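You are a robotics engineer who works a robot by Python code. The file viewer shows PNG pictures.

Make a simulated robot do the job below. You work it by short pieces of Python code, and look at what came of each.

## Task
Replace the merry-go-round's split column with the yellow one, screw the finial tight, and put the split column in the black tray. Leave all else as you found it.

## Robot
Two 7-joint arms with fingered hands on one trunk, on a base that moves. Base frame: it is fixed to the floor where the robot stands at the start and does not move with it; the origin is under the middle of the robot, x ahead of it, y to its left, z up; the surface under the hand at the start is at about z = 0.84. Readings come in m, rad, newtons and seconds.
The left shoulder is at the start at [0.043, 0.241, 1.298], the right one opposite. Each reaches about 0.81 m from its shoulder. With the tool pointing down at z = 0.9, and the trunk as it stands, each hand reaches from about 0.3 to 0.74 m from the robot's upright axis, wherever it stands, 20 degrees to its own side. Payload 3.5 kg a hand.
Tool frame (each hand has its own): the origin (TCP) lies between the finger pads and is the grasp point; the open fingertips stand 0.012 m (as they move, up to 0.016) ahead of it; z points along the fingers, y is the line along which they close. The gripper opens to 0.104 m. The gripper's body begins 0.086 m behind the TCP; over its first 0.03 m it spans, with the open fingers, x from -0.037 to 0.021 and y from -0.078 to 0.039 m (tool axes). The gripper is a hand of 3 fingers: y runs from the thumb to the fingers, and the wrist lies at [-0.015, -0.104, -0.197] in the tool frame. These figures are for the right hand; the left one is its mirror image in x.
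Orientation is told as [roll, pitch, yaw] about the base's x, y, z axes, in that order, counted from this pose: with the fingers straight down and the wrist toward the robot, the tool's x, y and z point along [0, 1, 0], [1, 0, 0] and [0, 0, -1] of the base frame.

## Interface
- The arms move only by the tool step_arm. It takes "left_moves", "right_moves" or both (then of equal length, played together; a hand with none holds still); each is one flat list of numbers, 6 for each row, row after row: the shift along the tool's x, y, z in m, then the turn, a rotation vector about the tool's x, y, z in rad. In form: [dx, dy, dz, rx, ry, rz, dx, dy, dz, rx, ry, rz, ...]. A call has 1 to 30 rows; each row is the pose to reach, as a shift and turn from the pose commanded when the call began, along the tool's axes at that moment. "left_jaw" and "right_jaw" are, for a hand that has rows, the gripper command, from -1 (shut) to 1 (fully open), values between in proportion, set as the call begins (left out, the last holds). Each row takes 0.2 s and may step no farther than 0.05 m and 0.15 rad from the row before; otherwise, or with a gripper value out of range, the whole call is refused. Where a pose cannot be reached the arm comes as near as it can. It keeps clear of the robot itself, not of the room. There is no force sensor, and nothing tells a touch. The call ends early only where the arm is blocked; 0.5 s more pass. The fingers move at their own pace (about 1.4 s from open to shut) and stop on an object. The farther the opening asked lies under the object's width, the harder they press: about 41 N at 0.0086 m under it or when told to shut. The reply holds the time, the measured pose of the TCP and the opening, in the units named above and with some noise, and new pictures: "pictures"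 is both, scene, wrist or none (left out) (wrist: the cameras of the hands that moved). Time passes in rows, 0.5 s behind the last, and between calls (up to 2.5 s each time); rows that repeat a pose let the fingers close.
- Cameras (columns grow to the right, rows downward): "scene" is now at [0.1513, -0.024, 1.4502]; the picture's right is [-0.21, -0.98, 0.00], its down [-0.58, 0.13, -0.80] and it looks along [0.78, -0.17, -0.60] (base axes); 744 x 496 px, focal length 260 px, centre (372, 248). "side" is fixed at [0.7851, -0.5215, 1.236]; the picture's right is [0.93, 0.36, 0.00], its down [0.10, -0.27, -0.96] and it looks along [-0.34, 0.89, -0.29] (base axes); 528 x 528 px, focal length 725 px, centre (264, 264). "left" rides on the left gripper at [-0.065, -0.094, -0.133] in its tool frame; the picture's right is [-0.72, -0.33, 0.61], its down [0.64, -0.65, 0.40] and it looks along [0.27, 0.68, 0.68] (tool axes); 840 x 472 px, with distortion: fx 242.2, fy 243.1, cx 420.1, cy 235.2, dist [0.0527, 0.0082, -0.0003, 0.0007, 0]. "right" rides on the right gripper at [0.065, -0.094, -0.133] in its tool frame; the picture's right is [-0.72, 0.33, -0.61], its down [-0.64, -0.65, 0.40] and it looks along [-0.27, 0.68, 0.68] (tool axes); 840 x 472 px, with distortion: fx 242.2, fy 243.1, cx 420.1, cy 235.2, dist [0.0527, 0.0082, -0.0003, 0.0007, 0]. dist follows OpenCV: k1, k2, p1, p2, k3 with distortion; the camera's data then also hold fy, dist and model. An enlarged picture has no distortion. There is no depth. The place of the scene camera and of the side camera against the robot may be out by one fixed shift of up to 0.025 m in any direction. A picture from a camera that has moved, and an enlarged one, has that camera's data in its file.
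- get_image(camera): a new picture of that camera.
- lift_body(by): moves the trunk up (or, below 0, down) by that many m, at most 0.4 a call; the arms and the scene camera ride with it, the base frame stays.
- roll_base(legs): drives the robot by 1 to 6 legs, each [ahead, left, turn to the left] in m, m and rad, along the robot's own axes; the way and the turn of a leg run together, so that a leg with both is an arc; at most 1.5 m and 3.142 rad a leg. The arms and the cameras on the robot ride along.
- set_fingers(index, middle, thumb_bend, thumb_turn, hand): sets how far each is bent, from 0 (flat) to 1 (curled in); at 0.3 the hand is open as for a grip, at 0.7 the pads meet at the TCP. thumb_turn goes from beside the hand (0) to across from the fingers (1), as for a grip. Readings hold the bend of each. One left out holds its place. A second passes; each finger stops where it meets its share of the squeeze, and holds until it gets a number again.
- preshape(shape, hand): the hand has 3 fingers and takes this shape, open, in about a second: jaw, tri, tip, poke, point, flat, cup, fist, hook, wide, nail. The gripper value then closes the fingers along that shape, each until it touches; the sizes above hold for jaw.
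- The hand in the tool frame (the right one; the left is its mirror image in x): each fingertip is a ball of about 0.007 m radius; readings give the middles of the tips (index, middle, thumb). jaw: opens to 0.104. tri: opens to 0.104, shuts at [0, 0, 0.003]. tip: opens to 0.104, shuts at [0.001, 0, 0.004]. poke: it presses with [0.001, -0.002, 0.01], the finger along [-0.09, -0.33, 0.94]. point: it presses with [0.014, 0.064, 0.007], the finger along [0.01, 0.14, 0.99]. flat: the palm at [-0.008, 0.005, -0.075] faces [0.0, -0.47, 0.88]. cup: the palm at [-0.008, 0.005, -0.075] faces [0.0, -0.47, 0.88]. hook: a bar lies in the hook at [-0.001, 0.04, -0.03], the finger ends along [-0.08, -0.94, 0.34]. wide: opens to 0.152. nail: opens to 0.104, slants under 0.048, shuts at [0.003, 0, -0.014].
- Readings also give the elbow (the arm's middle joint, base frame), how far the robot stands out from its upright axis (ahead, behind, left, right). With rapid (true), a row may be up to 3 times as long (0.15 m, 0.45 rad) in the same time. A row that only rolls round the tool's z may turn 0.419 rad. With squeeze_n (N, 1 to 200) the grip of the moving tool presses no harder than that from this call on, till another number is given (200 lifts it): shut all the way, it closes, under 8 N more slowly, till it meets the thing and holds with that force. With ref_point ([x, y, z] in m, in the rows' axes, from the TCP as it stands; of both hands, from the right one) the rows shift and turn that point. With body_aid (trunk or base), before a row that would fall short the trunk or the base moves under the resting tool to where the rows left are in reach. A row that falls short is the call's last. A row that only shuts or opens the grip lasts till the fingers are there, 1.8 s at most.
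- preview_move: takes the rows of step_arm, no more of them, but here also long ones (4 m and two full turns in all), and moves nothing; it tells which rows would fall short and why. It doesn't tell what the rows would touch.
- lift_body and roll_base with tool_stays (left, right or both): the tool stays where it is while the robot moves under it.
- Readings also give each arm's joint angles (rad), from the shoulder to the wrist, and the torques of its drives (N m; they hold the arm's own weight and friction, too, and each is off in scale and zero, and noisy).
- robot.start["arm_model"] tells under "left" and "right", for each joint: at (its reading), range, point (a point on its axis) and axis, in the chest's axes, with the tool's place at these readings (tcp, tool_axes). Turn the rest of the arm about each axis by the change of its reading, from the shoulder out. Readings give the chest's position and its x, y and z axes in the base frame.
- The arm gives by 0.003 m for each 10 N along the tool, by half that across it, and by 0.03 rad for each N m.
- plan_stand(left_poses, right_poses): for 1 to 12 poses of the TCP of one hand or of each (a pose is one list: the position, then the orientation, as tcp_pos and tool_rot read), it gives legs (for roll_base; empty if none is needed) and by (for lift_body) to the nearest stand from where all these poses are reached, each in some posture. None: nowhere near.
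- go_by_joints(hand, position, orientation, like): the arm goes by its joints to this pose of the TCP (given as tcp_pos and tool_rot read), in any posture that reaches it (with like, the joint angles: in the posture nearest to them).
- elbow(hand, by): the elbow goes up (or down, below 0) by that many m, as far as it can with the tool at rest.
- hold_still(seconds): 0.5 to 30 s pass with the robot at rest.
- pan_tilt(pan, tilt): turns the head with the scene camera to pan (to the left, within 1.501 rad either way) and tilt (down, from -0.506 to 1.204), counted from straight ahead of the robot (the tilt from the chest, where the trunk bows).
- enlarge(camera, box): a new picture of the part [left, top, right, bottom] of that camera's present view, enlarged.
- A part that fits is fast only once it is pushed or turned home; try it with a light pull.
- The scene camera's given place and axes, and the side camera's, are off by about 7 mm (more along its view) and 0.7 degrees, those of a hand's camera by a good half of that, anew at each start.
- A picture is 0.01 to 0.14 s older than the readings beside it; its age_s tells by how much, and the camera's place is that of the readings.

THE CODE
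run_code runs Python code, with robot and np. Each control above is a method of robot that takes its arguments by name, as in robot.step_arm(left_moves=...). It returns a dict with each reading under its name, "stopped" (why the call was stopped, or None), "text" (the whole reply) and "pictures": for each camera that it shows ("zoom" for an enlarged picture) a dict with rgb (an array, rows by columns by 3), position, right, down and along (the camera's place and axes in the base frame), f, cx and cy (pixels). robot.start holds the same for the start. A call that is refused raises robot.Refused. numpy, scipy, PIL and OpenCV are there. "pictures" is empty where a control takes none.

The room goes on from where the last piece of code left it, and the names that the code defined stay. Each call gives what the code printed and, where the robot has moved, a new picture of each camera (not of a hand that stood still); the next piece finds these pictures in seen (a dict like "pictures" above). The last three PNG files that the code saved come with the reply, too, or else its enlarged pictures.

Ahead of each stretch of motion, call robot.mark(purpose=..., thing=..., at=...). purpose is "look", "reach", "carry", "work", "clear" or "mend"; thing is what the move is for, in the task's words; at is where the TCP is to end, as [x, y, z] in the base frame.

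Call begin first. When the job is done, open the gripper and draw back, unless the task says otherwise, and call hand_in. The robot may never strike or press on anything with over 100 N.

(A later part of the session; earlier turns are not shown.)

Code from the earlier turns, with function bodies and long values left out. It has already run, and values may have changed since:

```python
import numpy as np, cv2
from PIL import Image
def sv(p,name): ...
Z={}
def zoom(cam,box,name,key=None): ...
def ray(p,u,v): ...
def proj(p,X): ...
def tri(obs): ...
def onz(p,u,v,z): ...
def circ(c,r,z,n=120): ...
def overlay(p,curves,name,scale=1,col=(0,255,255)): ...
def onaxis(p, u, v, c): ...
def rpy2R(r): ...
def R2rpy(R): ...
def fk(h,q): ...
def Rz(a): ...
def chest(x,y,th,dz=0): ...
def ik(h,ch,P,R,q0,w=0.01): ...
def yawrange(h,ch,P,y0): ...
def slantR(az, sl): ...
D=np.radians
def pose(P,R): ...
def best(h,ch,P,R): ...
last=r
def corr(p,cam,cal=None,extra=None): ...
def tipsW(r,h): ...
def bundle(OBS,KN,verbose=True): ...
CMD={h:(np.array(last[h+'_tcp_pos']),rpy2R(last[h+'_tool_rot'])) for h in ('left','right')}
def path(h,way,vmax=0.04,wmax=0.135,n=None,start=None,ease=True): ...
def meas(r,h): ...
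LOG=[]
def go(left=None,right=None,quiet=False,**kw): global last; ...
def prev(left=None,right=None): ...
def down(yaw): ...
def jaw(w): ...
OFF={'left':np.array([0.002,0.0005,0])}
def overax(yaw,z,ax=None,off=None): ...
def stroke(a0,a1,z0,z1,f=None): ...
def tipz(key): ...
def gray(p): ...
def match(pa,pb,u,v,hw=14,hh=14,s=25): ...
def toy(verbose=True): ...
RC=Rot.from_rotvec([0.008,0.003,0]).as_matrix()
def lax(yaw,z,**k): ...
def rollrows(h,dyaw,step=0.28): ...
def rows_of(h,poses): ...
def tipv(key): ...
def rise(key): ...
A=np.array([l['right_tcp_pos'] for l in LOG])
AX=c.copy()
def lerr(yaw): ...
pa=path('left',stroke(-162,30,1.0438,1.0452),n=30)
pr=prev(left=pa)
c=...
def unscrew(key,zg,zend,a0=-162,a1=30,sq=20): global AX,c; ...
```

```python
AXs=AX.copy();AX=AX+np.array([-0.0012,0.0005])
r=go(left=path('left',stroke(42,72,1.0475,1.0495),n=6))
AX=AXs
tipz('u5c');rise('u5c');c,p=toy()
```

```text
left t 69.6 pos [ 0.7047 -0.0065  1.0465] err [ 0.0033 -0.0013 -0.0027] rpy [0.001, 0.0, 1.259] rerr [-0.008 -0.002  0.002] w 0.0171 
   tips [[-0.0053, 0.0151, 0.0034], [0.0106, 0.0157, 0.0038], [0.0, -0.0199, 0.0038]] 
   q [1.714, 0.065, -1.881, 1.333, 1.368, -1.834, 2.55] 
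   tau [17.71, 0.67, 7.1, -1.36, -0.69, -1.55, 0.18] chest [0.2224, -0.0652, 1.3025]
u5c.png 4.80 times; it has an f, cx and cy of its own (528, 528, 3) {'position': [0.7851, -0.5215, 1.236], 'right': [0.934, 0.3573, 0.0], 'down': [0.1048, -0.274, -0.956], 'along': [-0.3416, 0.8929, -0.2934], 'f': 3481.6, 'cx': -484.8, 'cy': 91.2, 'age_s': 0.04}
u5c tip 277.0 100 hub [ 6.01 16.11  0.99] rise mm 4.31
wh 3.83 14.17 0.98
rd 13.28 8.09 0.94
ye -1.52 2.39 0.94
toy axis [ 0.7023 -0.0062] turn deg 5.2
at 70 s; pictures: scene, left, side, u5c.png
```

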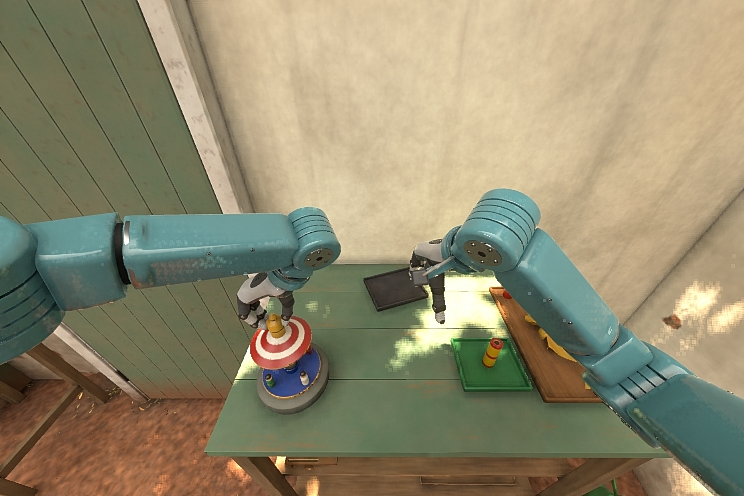

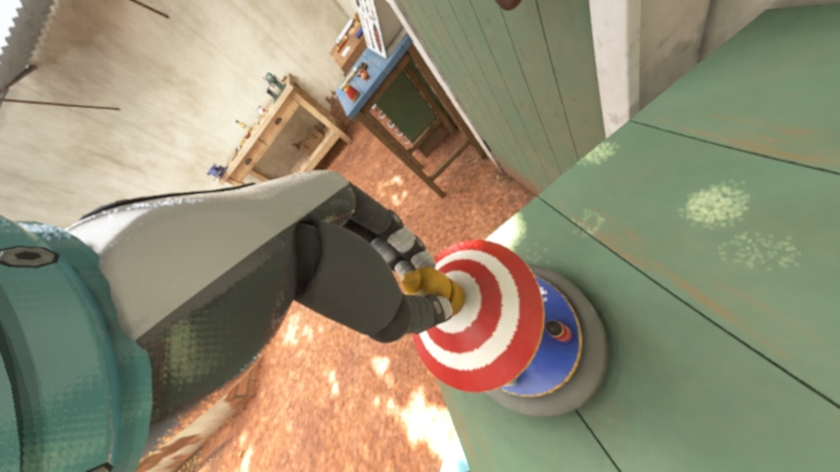

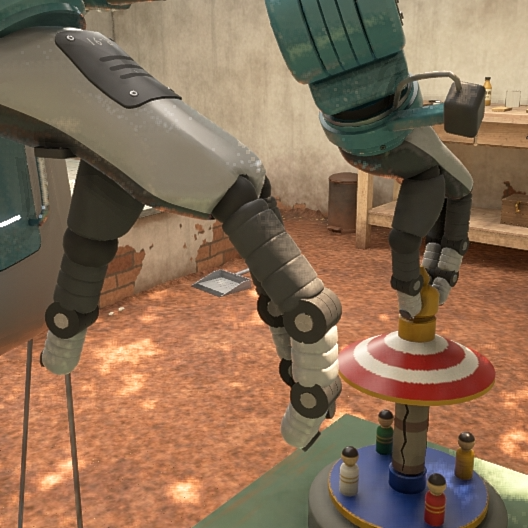

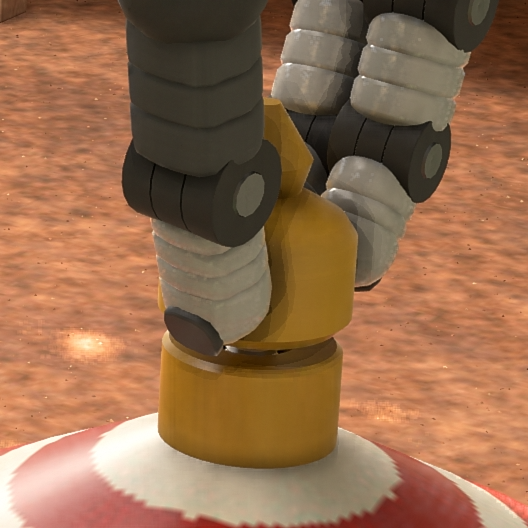

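```python
def lerr(yaw):
    s=(1-np.cos(yaw))/2;k=np.clip((yaw-0.2)/0.8,0,1)
    return np.array([0.0006+0.0018*s+0.0012*k,-0.001,-0.0003+0.0020*s-0.0006*k])
unscrew('u6',1.0455,1.0485,a1=62)
```

```text
u6a.png 4.80 times; it has an f, cx and cy of its own (528, 528, 3) {'position': [0.7851, -0.5215, 1.236], 'right': [0.934, 0.3573, 0.0], 'down': [0.1048, -0.274, -0.956], 'along': [-0.3416, 0.8929, -0.2934], 'f': 3481.6, 'cx': -484.8, 'cy': 91.2, 'age_s': 0.03}
u6a tip 266.5 103 hub [ 4.44 15.92  0.92] rise mm 3.78
toy axis [ 0.7022 -0.0062] turn deg 5.3
[ 0.701  -0.0053  1.0459] axis in tool [ 0.0012 -0.0009 -0.    ]
left t 76.3 pos [ 0.7013 -0.005   1.0457] err [ 0.0019 -0.0012  0.0019] rpy [-0.003, -0.003, -2.822] rerr [-0.006  0.001  0.005] w 0.0229 
   tips [[-0.0066, 0.017, 0.0031], [0.0107, 0.017, 0.0033], [-0.0011, -0.0195, 0.0025]] 
   q [1.55, -0.003, -1.655, 0.468, 2.1, -1.885, -2.244] 
   tau [15.95, 0.56, 3.55, -0.69, 0.39, -0.21, 0.05] chest [0.2218, -0.0656, 1.3012]
left t 82.6 pos [ 0.7038 -0.0082  1.0475] err [ 0.0025 -0.0023 -0.0014] rpy [0.005, 0.002, 1.086] rerr [-0.007  0.002  0.004] w 0.0193 
   tips [[-0.0071, 0.015, 0.0039], [0.0108, 0.0172, 0.0051], [-0.0001, -0.0186, 0.0029]] 
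   q [1.782, 0.089, -1.957, 1.438, 1.368, -1.73, 2.463] 
   tau [18.13, 0.69, 7.41, -2.15, -0.84, -1.34, 0.15] chest [0.2234, -0.0656, 1.302]
u6b.png 4.80 times; it has an f, cx and cy of its own (528, 528, 3) {'position': [0.7851, -0.5215, 1.236], 'right': [0.934, 0.3573, 0.0], 'down': [0.1048, -0.274, -0.956], 'along': [-0.3416, 0.8929, -0.2934], 'f': 3481.6, 'cx': -484.8, 'cy': 91.2, 'age_s': 0.025}
u6b tip 265.5 101 hub [ 6.08 16.15  0.98] rise mm 4.15
toy axis [ 0.7024 -0.0062] turn deg 5.2
at 83 s; pictures: scene, left, side, u6a.png, u6b.png, u6_hand.png
```

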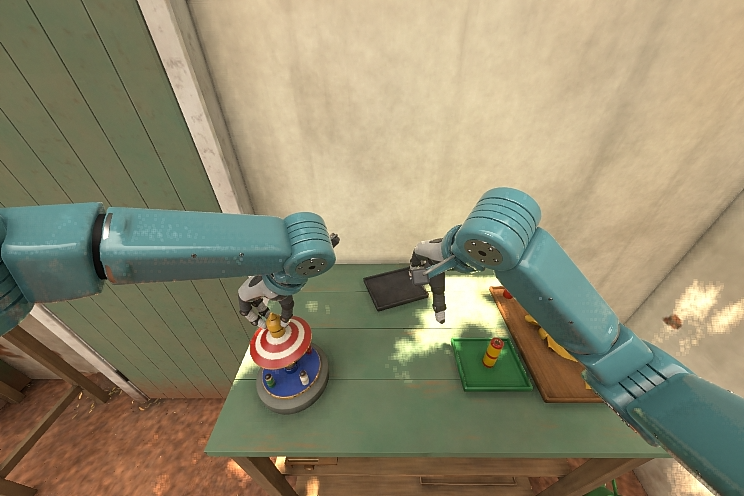

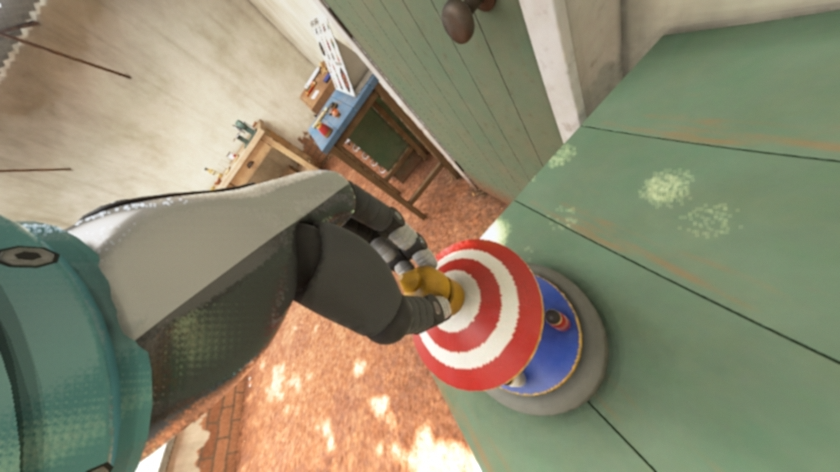

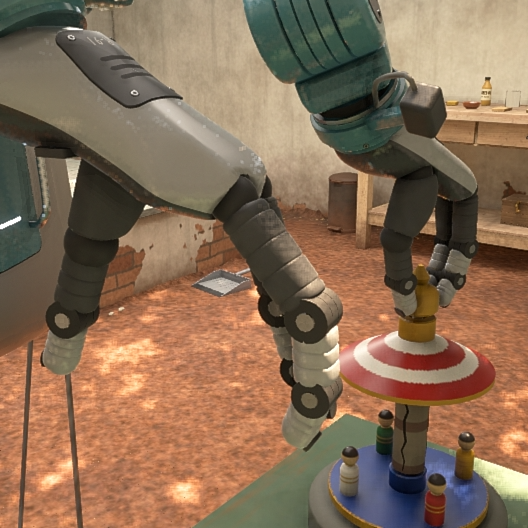

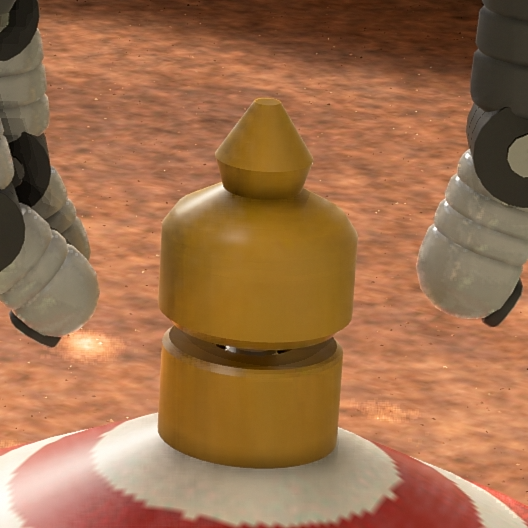

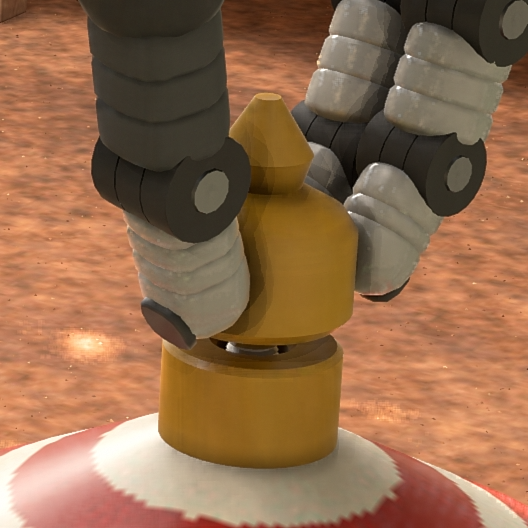

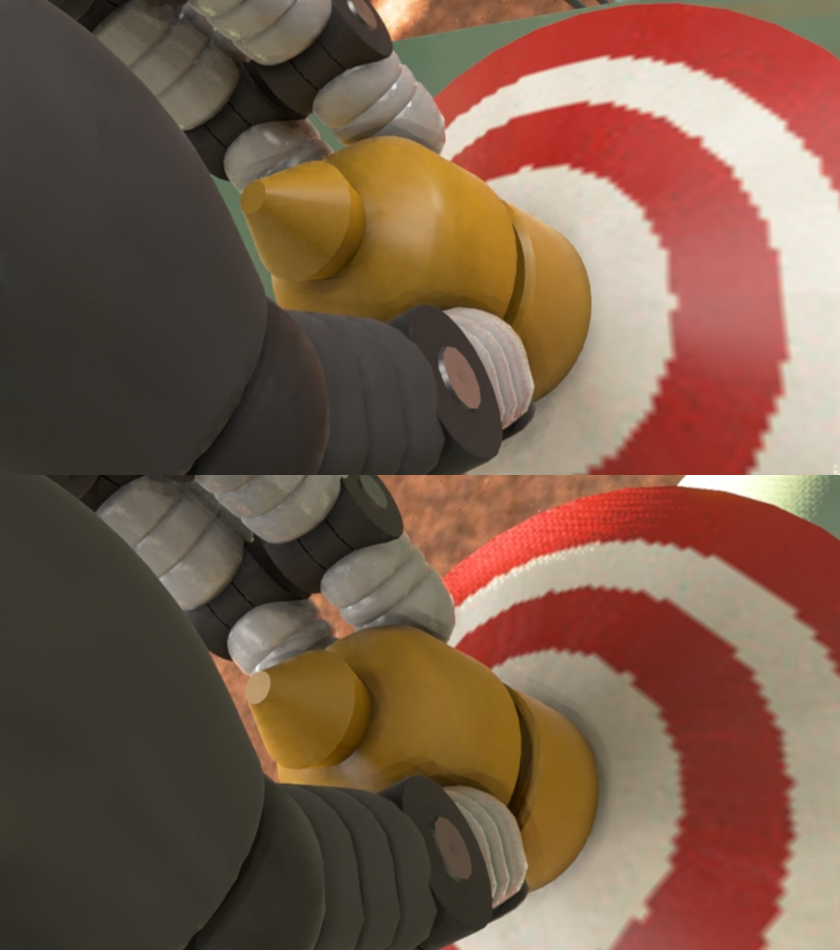

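```python
unscrew('u7',1.0463,1.0497,a1=62)
```

```text
u7a.png 4.80 times; it has an f, cx and cy of its own (528, 528, 3) {'position': [0.7851, -0.5215, 1.236], 'right': [0.934, 0.3573, 0.0], 'down': [0.1048, -0.274, -0.956], 'along': [-0.3416, 0.8929, -0.2934], 'f': 3481.6, 'cx': -484.8, 'cy': 91.2, 'age_s': 0.032}
u7a tip 267.0 101 hub [ 4.68 16.06  0.91] rise mm 4.13
toy axis [ 0.7023 -0.0062] turn deg 5.2
[ 0.7013 -0.006   1.0451] axis in tool [ 0.0005 -0.0009 -0.    ]
left t 89.1 pos [ 0.7011 -0.0056  1.045 ] err [ 0.0017 -0.0018  0.0004] rpy [-0.005, 0.0, -2.821] rerr [-0.003 -0.001  0.006] w 0.0201 
   tips [[-0.0055, 0.0168, 0.0038], [0.0117, 0.0165, 0.0034], [0.0003, -0.0187, 0.0031]] 
   q [1.566, -0.012, -1.703, 0.456, 2.15, -1.881, -2.25] 
   tau [16.03, 0.89, 3.66, -0.61, 0.36, -0.16, 0.01] chest [0.2224, -0.0664, 1.2995]
left t 95.5 pos [ 0.7037 -0.0066  1.0489] err [ 0.0023 -0.0007 -0.0012] rpy [0.0, -0.001, 1.087] rerr [-0.007 -0.003  0.005] w 0.0165 
   tips [[-0.0079, 0.0146, 0.0045], [0.0109, 0.016, 0.0052], [0.0003, -0.0187, 0.0031]] 
   q [1.798, 0.084, -1.976, 1.443, 1.384, -1.719, 2.473] 
   tau [16.7, 0.72, 7.57, -1.44, -0.72, -0.62, 0.21] chest [0.2213, -0.0652, 1.301]
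u7b.png 4.80 times; it has an f, cx and cy of its own (528, 528, 3) {'position': [0.7851, -0.5215, 1.236], 'right': [0.934, 0.3573, 0.0], 'down': [0.1048, -0.274, -0.956], 'along': [-0.3416, 0.8929, -0.2934], 'f': 3481.6, 'cx': -484.8, 'cy': 91.2, 'age_s': 0.03}
u7b tip 268.3 95 hub [ 6.12 16.16  0.98] rise mm 5.14
toy axis [ 0.7024 -0.0063] turn deg 5.2
at 96 s; pictures: scene, side, u7a.png, u7b.png, u7_hand.png
```

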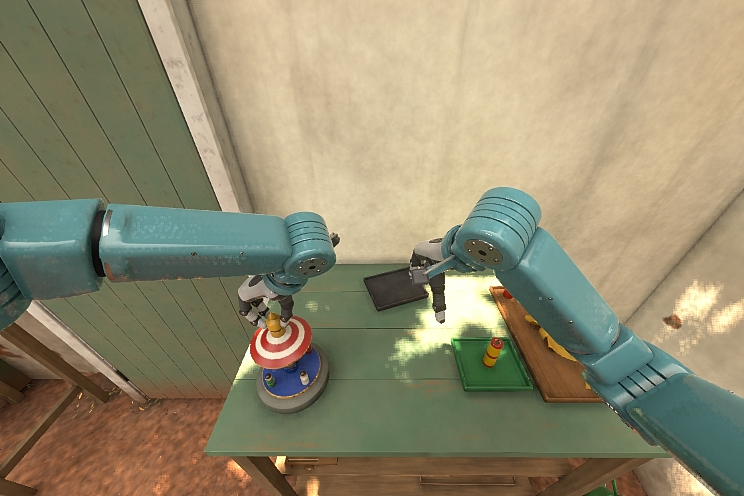

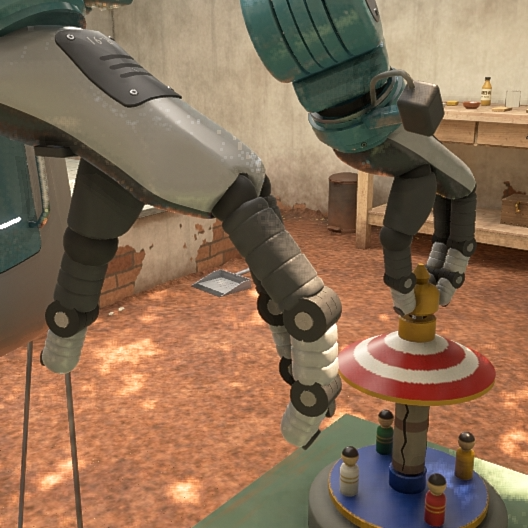

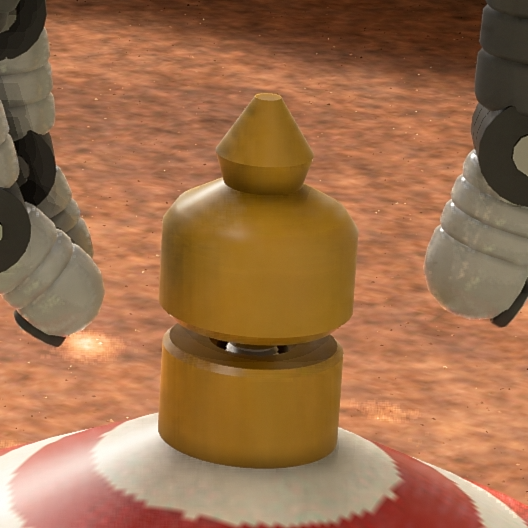

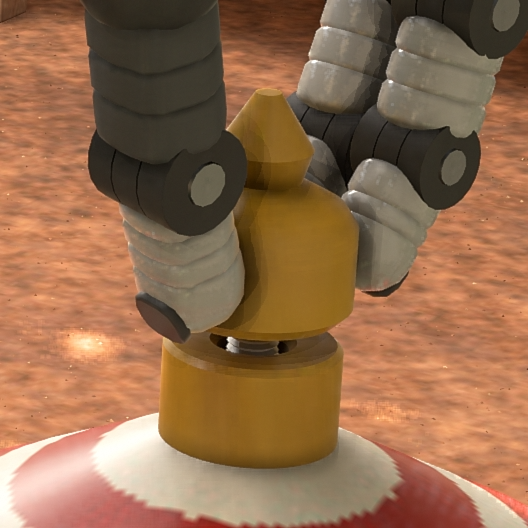

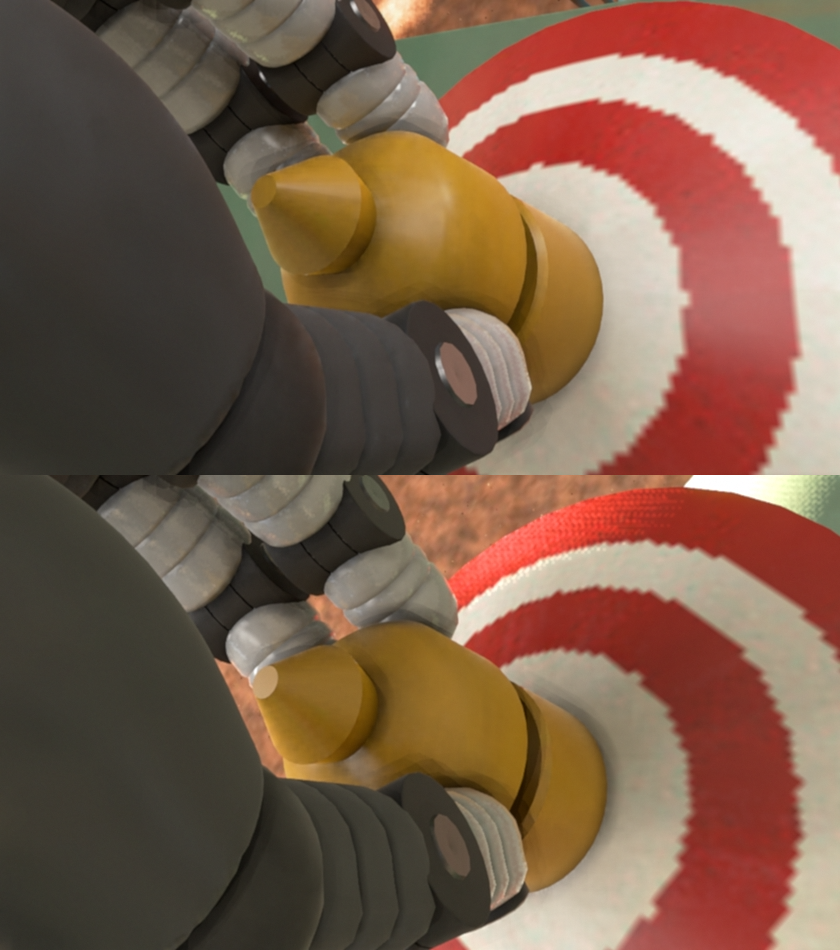

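```python
unscrew('u8',1.0472,1.0502,a1=62)
```

```text
u8a.png 4.80 times; it has an f, cx and cy of its own (528, 528, 3) {'position': [0.7851, -0.5215, 1.236], 'right': [0.934, 0.3573, 0.0], 'down': [0.1048, -0.274, -0.956], 'along': [-0.3416, 0.8929, -0.2934], 'f': 3481.6, 'cx': -484.8, 'cy': 91.2, 'age_s': 0.037}
u8a tip 268.1 94 hub [ 4.73 16.07  0.92] rise mm 5.29
toy axis [ 0.7024 -0.0063] turn deg 5.2
[ 0.702  -0.0051  1.0467] axis in tool [ 0.0012 -0.     -0.    ]
left t 102.2 pos [ 0.7011 -0.0031  1.0458] err [0.0016 0.0007 0.0003] rpy [-0.006, -0.005, -2.822] rerr [-0.004  0.004  0.005] w 0.0241 
   tips [[-0.0061, 0.017, 0.0034], [0.0106, 0.0178, 0.0031], [0.0001, -0.0188, 0.0014]] 
   q [1.578, 0.0, -1.735, 0.48, 2.182, -1.871, -2.244] 
   tau [16.51, 0.36, 3.78, -0.41, 0.57, -0.32, 0.16] chest [0.2224, -0.0657, 1.2996]
left t 108.7 pos [ 0.7045 -0.0093  1.0521] err [ 0.0031 -0.0033  0.0015] rpy [0.002, -0.003, 1.089] rerr [-0.004 -0.003  0.007] w 0.0202 
   tips [[-0.0053, 0.0147, 0.0024], [0.011, 0.018, 0.0042], [-0.0005, -0.0176, 0.0032]] 
   q [1.803, 0.084, -1.972, 1.442, 1.388, -1.719, 2.47] 
   tau [13.63, 0.4, 5.43, -1.28, -0.41, -0.5, 0.11] chest [0.2227, -0.065, 1.3016]
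u8b.png 4.80 times; it has an f, cx and cy of its own (528, 528, 3) {'position': [0.7851, -0.5215, 1.236], 'right': [0.934, 0.3573, 0.0], 'down': [0.1048, -0.274, -0.956], 'along': [-0.3416, 0.8929, -0.2934], 'f': 3481.6, 'cx': -484.8, 'cy': 91.2, 'age_s': 0.02}
u8b tip 263.6 65 hub [ 6.16 16.12  0.99] rise mm 10.08
toy axis [ 0.7025 -0.0063] turn deg 5.2
at 109 s; pictures: scene, left, side, u8a.png, u8b.png, u8_hand.png
```

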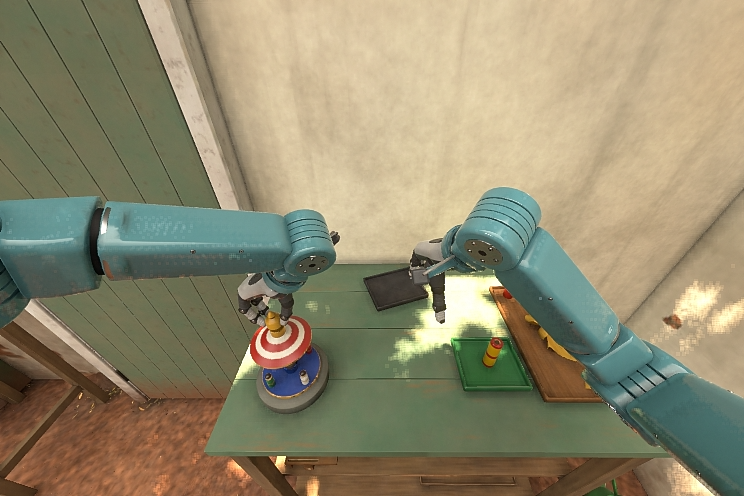

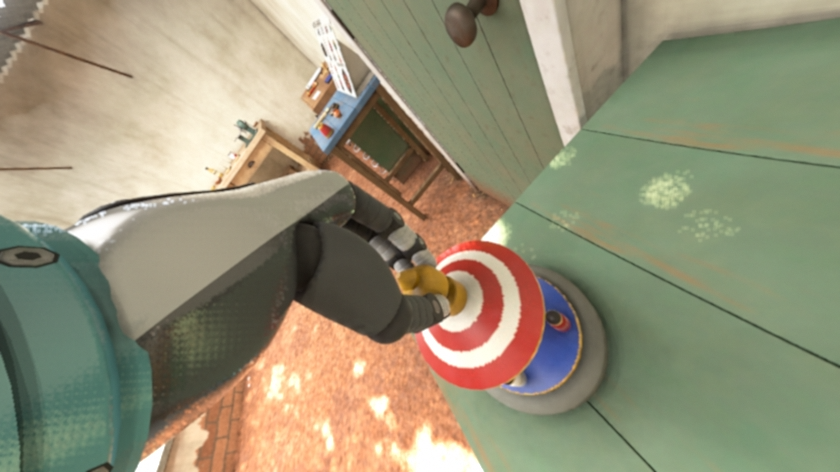

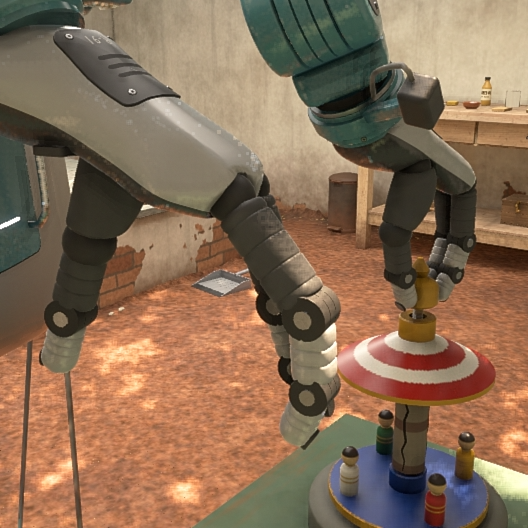

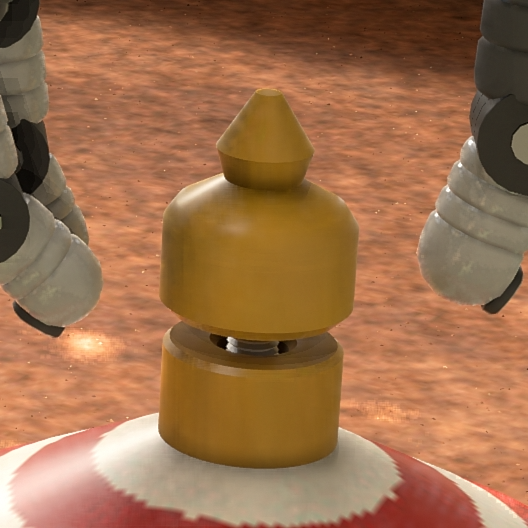

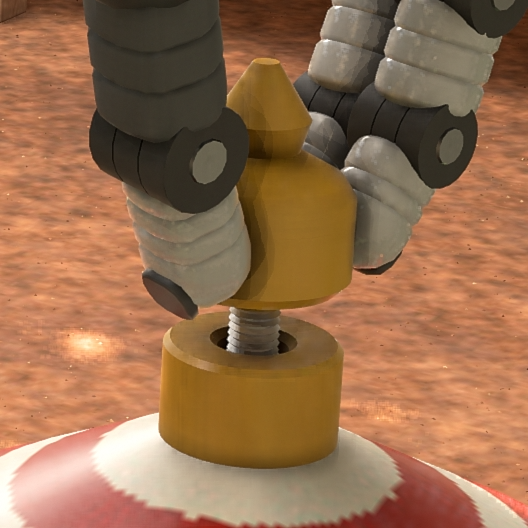

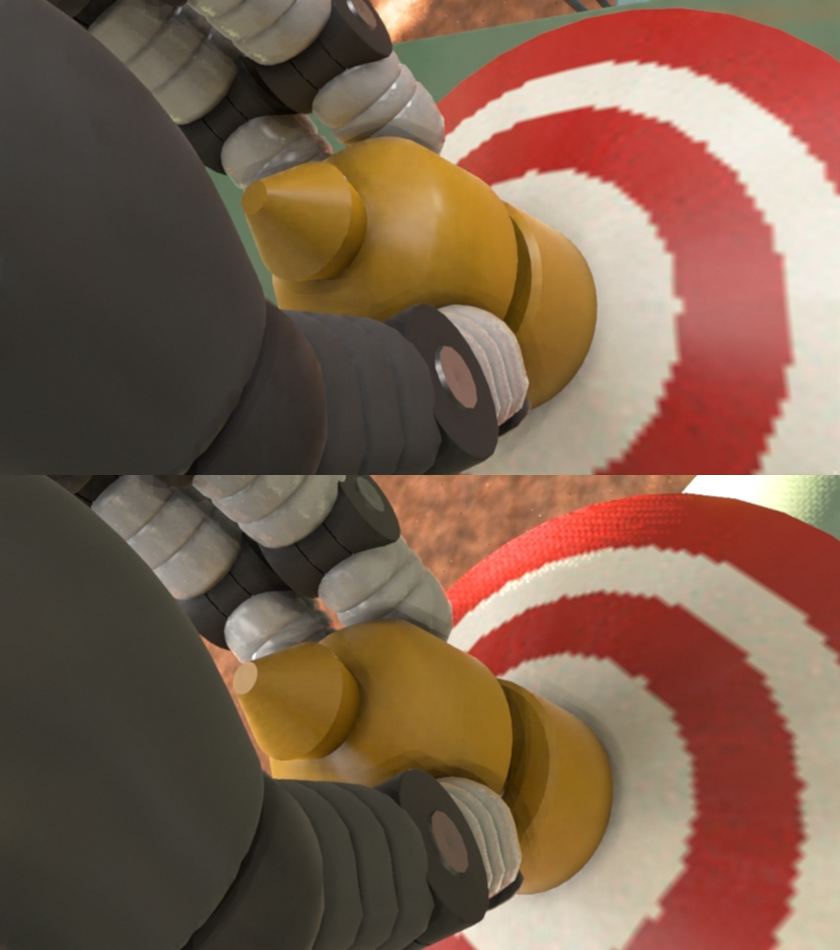

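```python
PARK=np.array([0.60,-0.135]);YP=D(-15)
P0,R0c=CMD['left']
Pp,Rp_=overax(YP,0.858,ax=PARK)
way=[(P0+[0,0,0.012],R0c),(P0+[-0.003,-0.003,0.03],R0c),([0.66,-0.07,1.085],RC@down(D(30))),([0.607,-0.128,1.02],RC@down(D(-5))),(Pp+[0,0,0.05],RC@Rp_),(Pp,RC@Rp_)]
pa=path('left',way,vmax=0.03)
print(len(pa));pr=prev(left=pa)
if 'every row' in pr['text']:
    robot.mark(purpose='carry',thing='finial',at=[0.60,-0.135,0.849])
    r=go(left=pa)
    print(r['left_elbow'])
    zoom('side',[365,245,475,355],'a.png','rod1')
    zoom('left',[371,237,491,327],'b.png','l6')
    pp=proj(corr(robot.get_image(camera='scene')['pictures']['scene'],'scene'),[0.60,-0.135,0.85])[0];print(pp)
    zoom('scene',[int(pp[0]-50),int(pp[1]-45),int(pp[0]+50),int(pp[1]+25)],'c.png','s6')
```

```text
17
every row is in reach
left fingertips at the last pose, as now bent (base frame): [[0.616, -0.148, 0.857], [0.623, -0.132, 0.856], [0.585, -0.134, 0.857]]
left t 112.5 pos [ 0.6045 -0.14    0.8613] err [ 0.0049 -0.0036  0.0033] rpy [0.0, 0.004, -0.255] rerr [-0.007  0.001  0.007] w 0.0202 
   tips [[-0.0053, 0.0147, 0.0024], [0.0104, 0.0171, 0.0038], [-0.0005, -0.0176, 0.0032]] 
   q [1.288, 0.058, -2.025, 1.611, 0.471, -1.203, 1.805] 
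   tau [11.49, -1.37, 5.26, 1.51, -0.62, -0.09, 0.13] chest [0.2227, -0.0652, 1.3012]
[0.5352, 0.148, 1.1834]
a.png 4.80 times; it has an f, cx and cy of its own (528, 528, 3) {'position': [0.7851, -0.5215, 1.236], 'right': [0.934, 0.3573, 0.0], 'down': [0.1048, -0.274, -0.956], 'along': [-0.3416, 0.8929, -0.2934], 'f': 3481.6, 'cx': -484.8, 'cy': 91.2, 'age_s': 0.045}
b.png 5.33 times; it has an f, cx and cy of its own (475, 840, 3) {'position': [0.499, -0.1777, 0.9938], 'right': [-0.4976, -0.6148, -0.6118], 'down': [-0.4735, 0.7836, -0.4022], 'along': [0.7267, 0.0896, -0.6811], 'f': 1290.5, 'cx': 362.7, 'cy': -9.5, 'age_s': 0.027}
[358.99400757 403.47098226]
c.png 7.09 times; it has an f, cx and cy of its own (496, 744, 3) {'position': [0.3477, -0.0964, 1.4515], 'right': [-0.2638, -0.9646, -0.0001], 'down': [-0.5758, 0.1575, -0.8023], 'along': [0.7739, -0.2116, -0.597], 'f': 1842.6, 'cx': 471.2, 'cy': -779.4, 'age_s': 0.025}
at 113 s; pictures: scene, left, side, a.png, b.png, c.png
```

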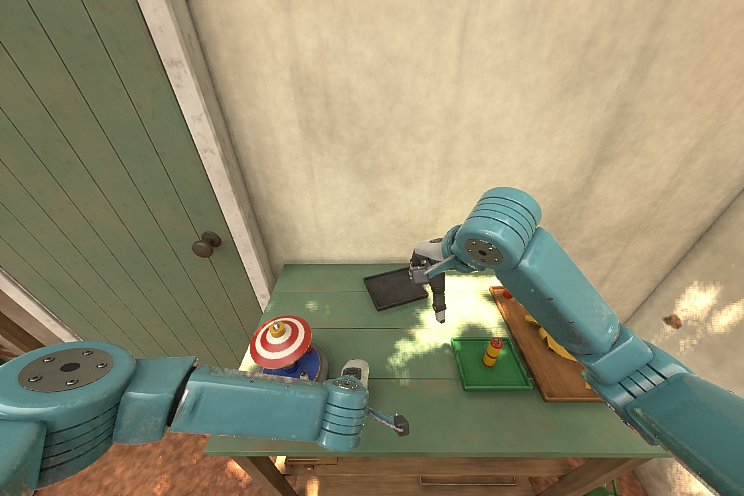

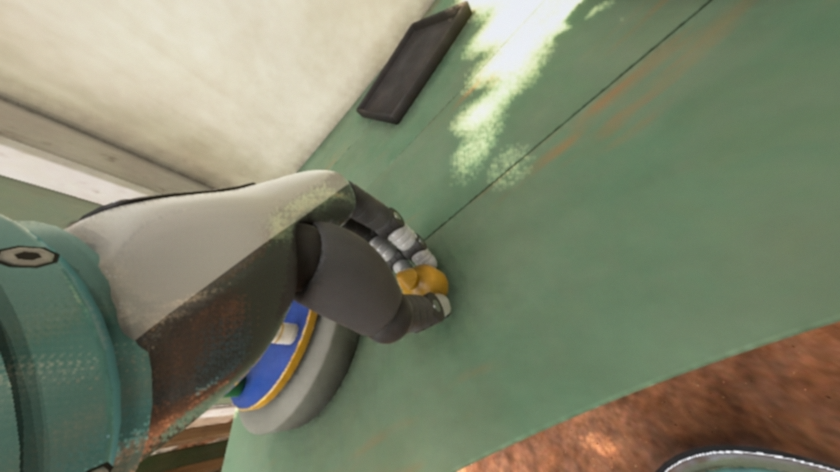

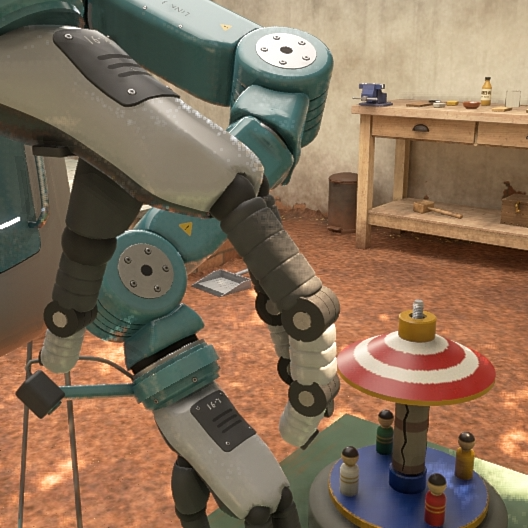

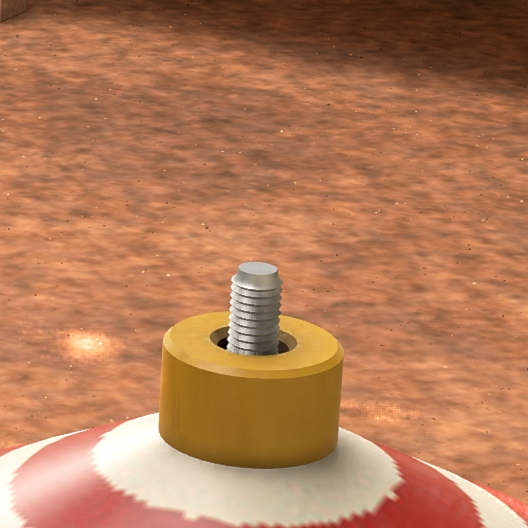

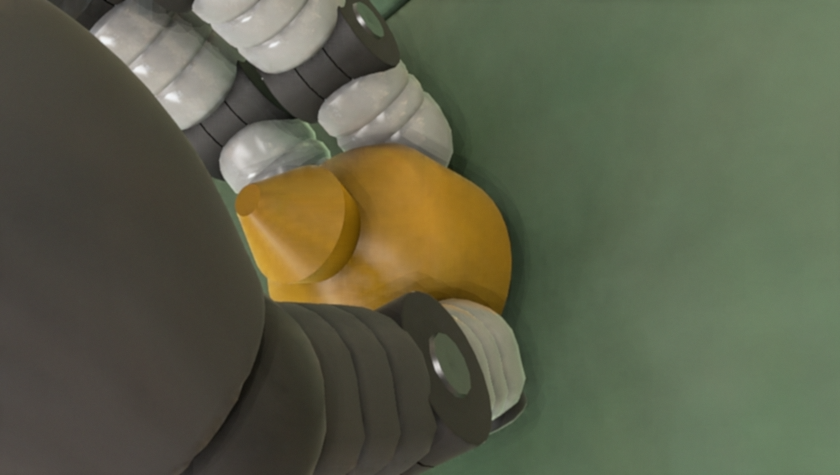

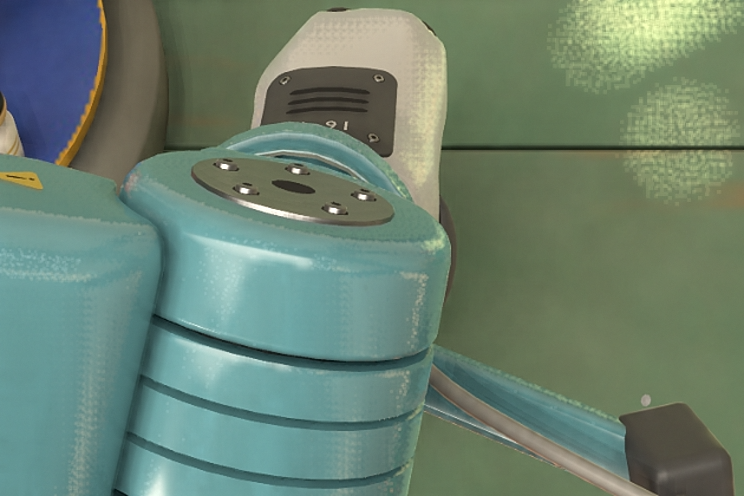

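```python
zl=zoom('left',[420,0,760,250],'a.png','l7')
def darkline(p,pts,vertical=True,s=5):
    g=cv2.GaussianBlur(gray(p),(0,0),0.8);out=[]
    for u,v in pts:
        u=int(round(u));v=int(round(v));col=g[v-s:v+s+1,u];j=int(np.argmin(col[1:-1]))+1;a,b,c_=col[j-1:j+2];out.append((u,v-s+j+0.5*(a-c_)/(a-2*b+c_)))
    return out
pl=corr(seen['left'] if False else robot.get_image(camera='left')['pictures']['left'],'left')
Lpts=darkline(pl,[(450,218),(480,193),(560,125),(620,75),(680,24)])
ps=corr(Z['s6'],'scene');Spts=darkline(ps,[(200,147),(470,148),(520,148),(580,148)])
ps2=corr(Z['s2y'],'scene');S2=darkline(ps2,[(20,362),(100,362)])
for z in (0.834,0.838,0.842):
    A=np.array([onz(ps,u,v,z) for u,v in Spts]+[onz(ps2,u,v,z) for u,v in S2]);B=np.array([onz(pl,u,v,z) for u,v in Lpts])
    k=np.polyfit(A[:,1],A[:,0],1);print(z,k,np.round(A[:,0]-np.polyval(k,A[:,1]),4),np.round(B[:,0]-np.polyval(k,B[:,1]),4))
p=corr(Z['rod1'],'side')
for nm,uv in dict(top=(258,268),topL=(238,268),thrL=(229,300),thrR=(282,302),holeL=(210,338),holeR=(297,343),hubL=(162,342),hubR=(345,352)).items(): print(nm,np.round(onaxis(p,*uv,AX),4))
```

```text
a.png 2.00 times; it has an f, cx and cy of its own (475, 840, 3) {'position': [0.499, -0.1777, 0.9938], 'right': [-0.4976, -0.6148, -0.6118], 'down': [-0.4735, 0.7836, -0.4022], 'along': [0.7267, 0.0896, -0.6811], 'f': 483.7, 'cx': 114.0, 'cy': 445.1, 'age_s': 0.027}
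0.834 [0.29446969 0.70290757] [ 0.0001 -0.     -0.     -0.0001  0.      0.    ] [0.0051 0.0051 0.005  0.0053 0.0054]
0.838 [0.2945094  0.70081239] [ 0.0001 -0.     -0.     -0.0001  0.      0.    ] [0.0033 0.0033 0.0032 0.0035 0.0036]
0.842 [0.29454965 0.69871727] [ 0.0001 -0.     -0.     -0.0001  0.      0.    ] [0.0014 0.0014 0.0013 0.0017 0.0017]
top [-4.0000e-04  1.0427e+00]
topL [0.0027 1.0425]
thrL [0.0038 1.037 ]
thrR [-0.0044  1.0374]
holeL [0.0063 1.0304]
holeR [-0.0071  1.0307]
hubL [0.0137 1.0292]
hubR [-0.0146  1.03  ]
at 113 s; pictures: a.png
```

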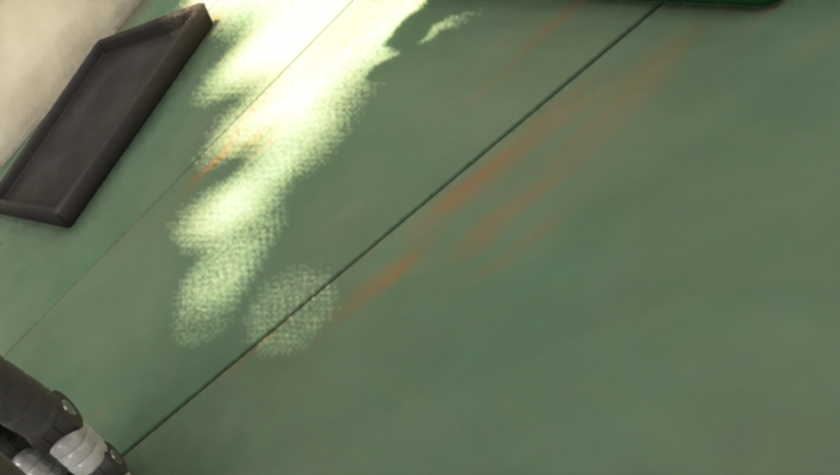

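```python
views={'now':(pl,Lpts),'scene':(ps,Spts)}
q=corr(Z['S2l'],'left');views['S2l']=(q,darkline(q,[(615,316),(630,315),(650,313)],s=4))
q=corr(Z['l2'],'left');views['l2']=(q,darkline(q,[(630,231),(720,191),(820,146)],s=5))
q=corr(Z['S1r'],'right');views['S1r']=(q,darkline(q,[(180,246),(220,287),(300,368)],s=5))
for z in (0.834,0.838,0.842,0.846):
    print(z,{n:round(float(np.mean([onz(q,u,v,z)[0]-0.2945*onz(q,u,v,z)[1] for u,v in pts])),4) for n,(q,pts) in views.items()})
```

```text
0.834 {'now': 0.7081, 'scene': 0.7029, 'S2l': 0.6984, 'l2': 0.7027, 'S1r': 0.7018}
0.838 {'now': 0.7042, 'scene': 0.7008, 'S2l': 0.6991, 'l2': 0.7008, 'S1r': 0.701}
0.842 {'now': 0.7002, 'scene': 0.6987, 'S2l': 0.6999, 'l2': 0.6989, 'S1r': 0.7002}
0.846 {'now': 0.6963, 'scene': 0.6966, 'S2l': 0.7006, 'l2': 0.697, 'S1r': 0.6993}
at 113 s; pictures: none, as the robot has not moved
```

```python
def rebase(h,r=None): CMD[h]=meas(r or last,h)
rebase('left');P,R=CMD['left']
r=go(left=path('left',[(P+[0,0,-0.0105],R)],n=3))
zoom('left',[371,237,491,327],'b.png','l8')
```

```text
left t 113.4 pos [ 0.6045 -0.1404  0.8528] err [ 0.     -0.0004  0.002 ] rpy [-0.003, 0.001, -0.254] rerr [-0.004 -0.002  0.001] w 0.0205 
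   tips [[-0.0062, 0.0135, 0.0031], [0.0104, 0.0171, 0.0038], [0.0001, -0.0181, 0.0018]] 
   q [1.264, 0.052, -2.033, 1.585, 0.449, -1.19, 1.81] 
   tau [9.57, -1.36, 4.26, 0.49, -0.25, 0.07, 0.09] chest [0.2203, -0.0653, 1.3013]
b.png 5.33 times; it has an f, cx and cy of its own (475, 840, 3) {'position': [0.4967, -0.1772, 0.9837], 'right': [-0.4964, -0.6175, -0.6102], 'down': [-0.473, 0.7818, -0.4063], 'along': [0.7279, 0.0869, -0.68], 'f': 1290.5, 'cx': 362.7, 'cy': -9.5, 'age_s': 0.047}
at 113 s; pictures: scene, left, side, b.png
```

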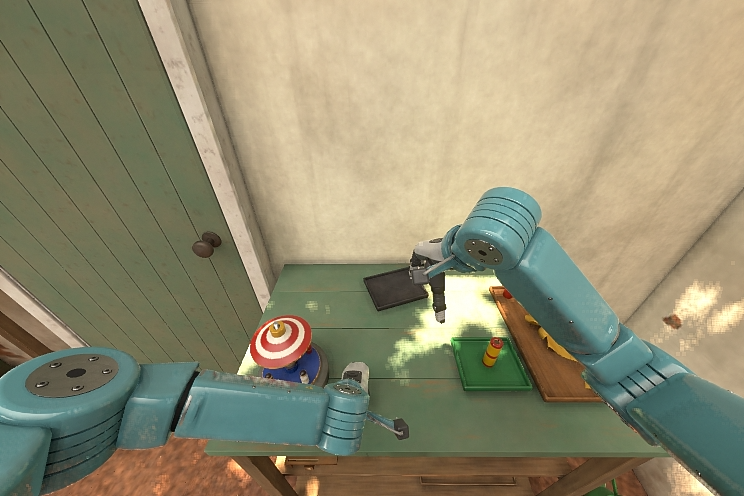

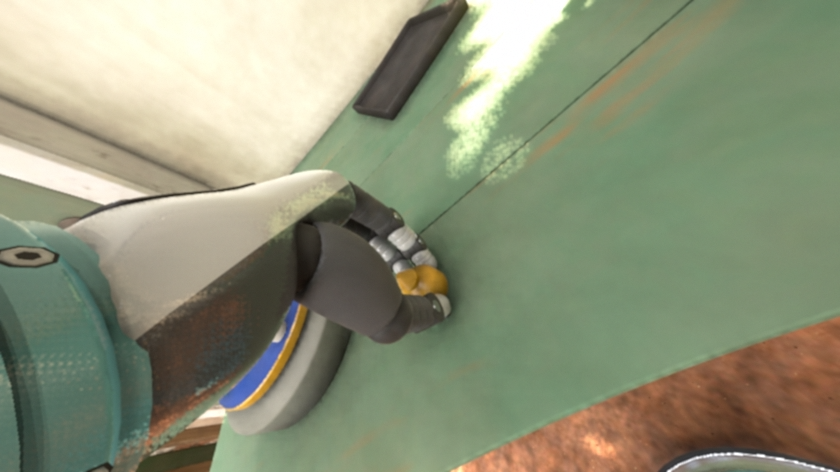

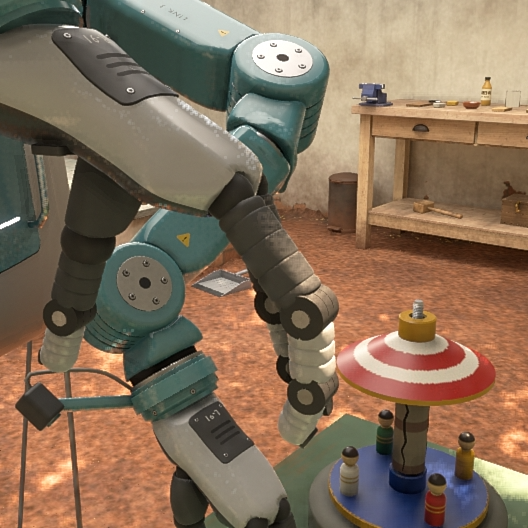

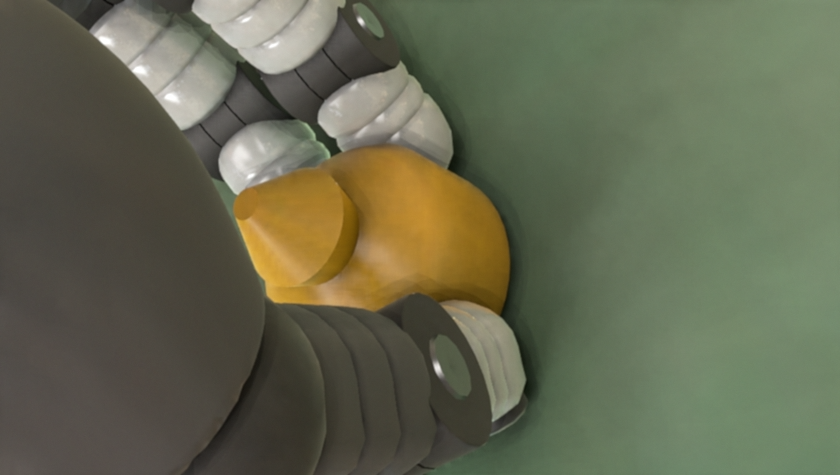

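```python
FIN_REL=meas(last,'left');FIN_CMD=CMD['left']
robot.mark(purpose='clear',thing='finial',at=[0.605,-0.14,0.90])
r=go(left=[CMD['left']],left_jaw=jaw(0.052),quiet=True)
zoom('left',[371,237,491,327],'b.png','l9');FIN_OPEN=meas(last,'left');print(FIN_OPEN[0])
rebase('left');P,R=CMD['left']
YC=D(-35);AX=np.array([0.7024,-0.0062]);OFF['left']=np.array([0.0018,0.0,0])
Pc,Rc=overax(YC,1.040)
way=[(P+[0,0,0.05],R),(P+[0.01,0.01,0.14],down(D(-20))),([0.645,-0.085,1.07],down(D(-28))),(Pc+[-0.006,-0.008,0.04],Rc),(Pc,Rc)]
pa=path('left',way,vmax=0.036)
print(len(pa));pr=prev(left=pa)
if 'every row' in pr['text']:
    robot.mark(purpose='reach',thing='canopy',at=[0.702,-0.006,1.027])
    r=go(left=pa)
    p=zoom('side',[350,245,490,385],'a.png','d7')
    T=tipsW(last,'left');print(T)
    overlay(corr(p,'side'),[T],'a.png')
    p=zoom('left',[351,217,531,357],'c.png','l10')
    overlay(corr(p,'left'),[T,circ(AX,0.014,1.0295,40),circ(AX,0.06,0.9905)],'c.png')
```

```text
b.png 5.33 times; it has an f, cx and cy of its own (475, 840, 3) {'position': [0.4969, -0.178, 0.9845], 'right': [-0.494, -0.6127, -0.6168], 'down': [-0.4704, 0.785, -0.403], 'along': [0.7312, 0.091, -0.6761], 'f': 1290.5, 'cx': 362.7, 'cy': -9.5, 'age_s': 0.021}
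[ 0.6044 -0.1405  0.853 ]
12
every row is in reach
left fingertips at the last pose, as now bent (base frame): [[0.727, -0.032, 1.032], [0.737, -0.018, 1.032], [0.67, 0.016, 1.033]]
left t 117.9 pos [ 0.6998 -0.0041  1.0336] err [-0.0016  0.0036 -0.0064] rpy [-0.002, 0.006, -0.612] rerr [ 0.002  0.006 -0.001] w 0.0502 
   tips [[-0.0055, 0.0326, 0.0038], [0.0116, 0.0332, 0.0038], [0.0003, -0.034, 0.0028]] 
   q [1.672, 0.642, -1.836, 1.868, 1.021, -0.866, 0.911] 
   tau [12.54, 0.79, 6.77, 0.39, -0.38, 0.32, 0.13] chest [0.2214, -0.0654, 1.3]
a.png 3.77 times; it has an f, cx and cy of its own (528, 528, 3) {'position': [0.7851, -0.5215, 1.236], 'right': [0.934, 0.3573, 0.0], 'down': [0.1048, -0.274, -0.956], 'along': [-0.3416, 0.8929, -0.2934], 'f': 2735.5, 'cx': -324.3, 'cy': 71.7, 'age_s': 0.033}
[[ 0.72329989 -0.02732345  1.02961548]
 [ 0.73361484 -0.0136717   1.02957768]
 [ 0.67212686  0.01568346  1.03100345]]
c.png 3.44 times; it has an f, cx and cy of its own (475, 840, 3) {'position': [0.5882, -0.0033, 1.1689], 'right': [-0.6847, -0.3996, -0.6095], 'down': [-0.1677, 0.9003, -0.4017], 'along': [0.7093, -0.1729, -0.6833], 'f': 833.7, 'cx': 349.8, 'cy': 62.3, 'age_s': 0.015}
at 118 s; pictures: scene, left, side, b.png, a.png, c.png
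```

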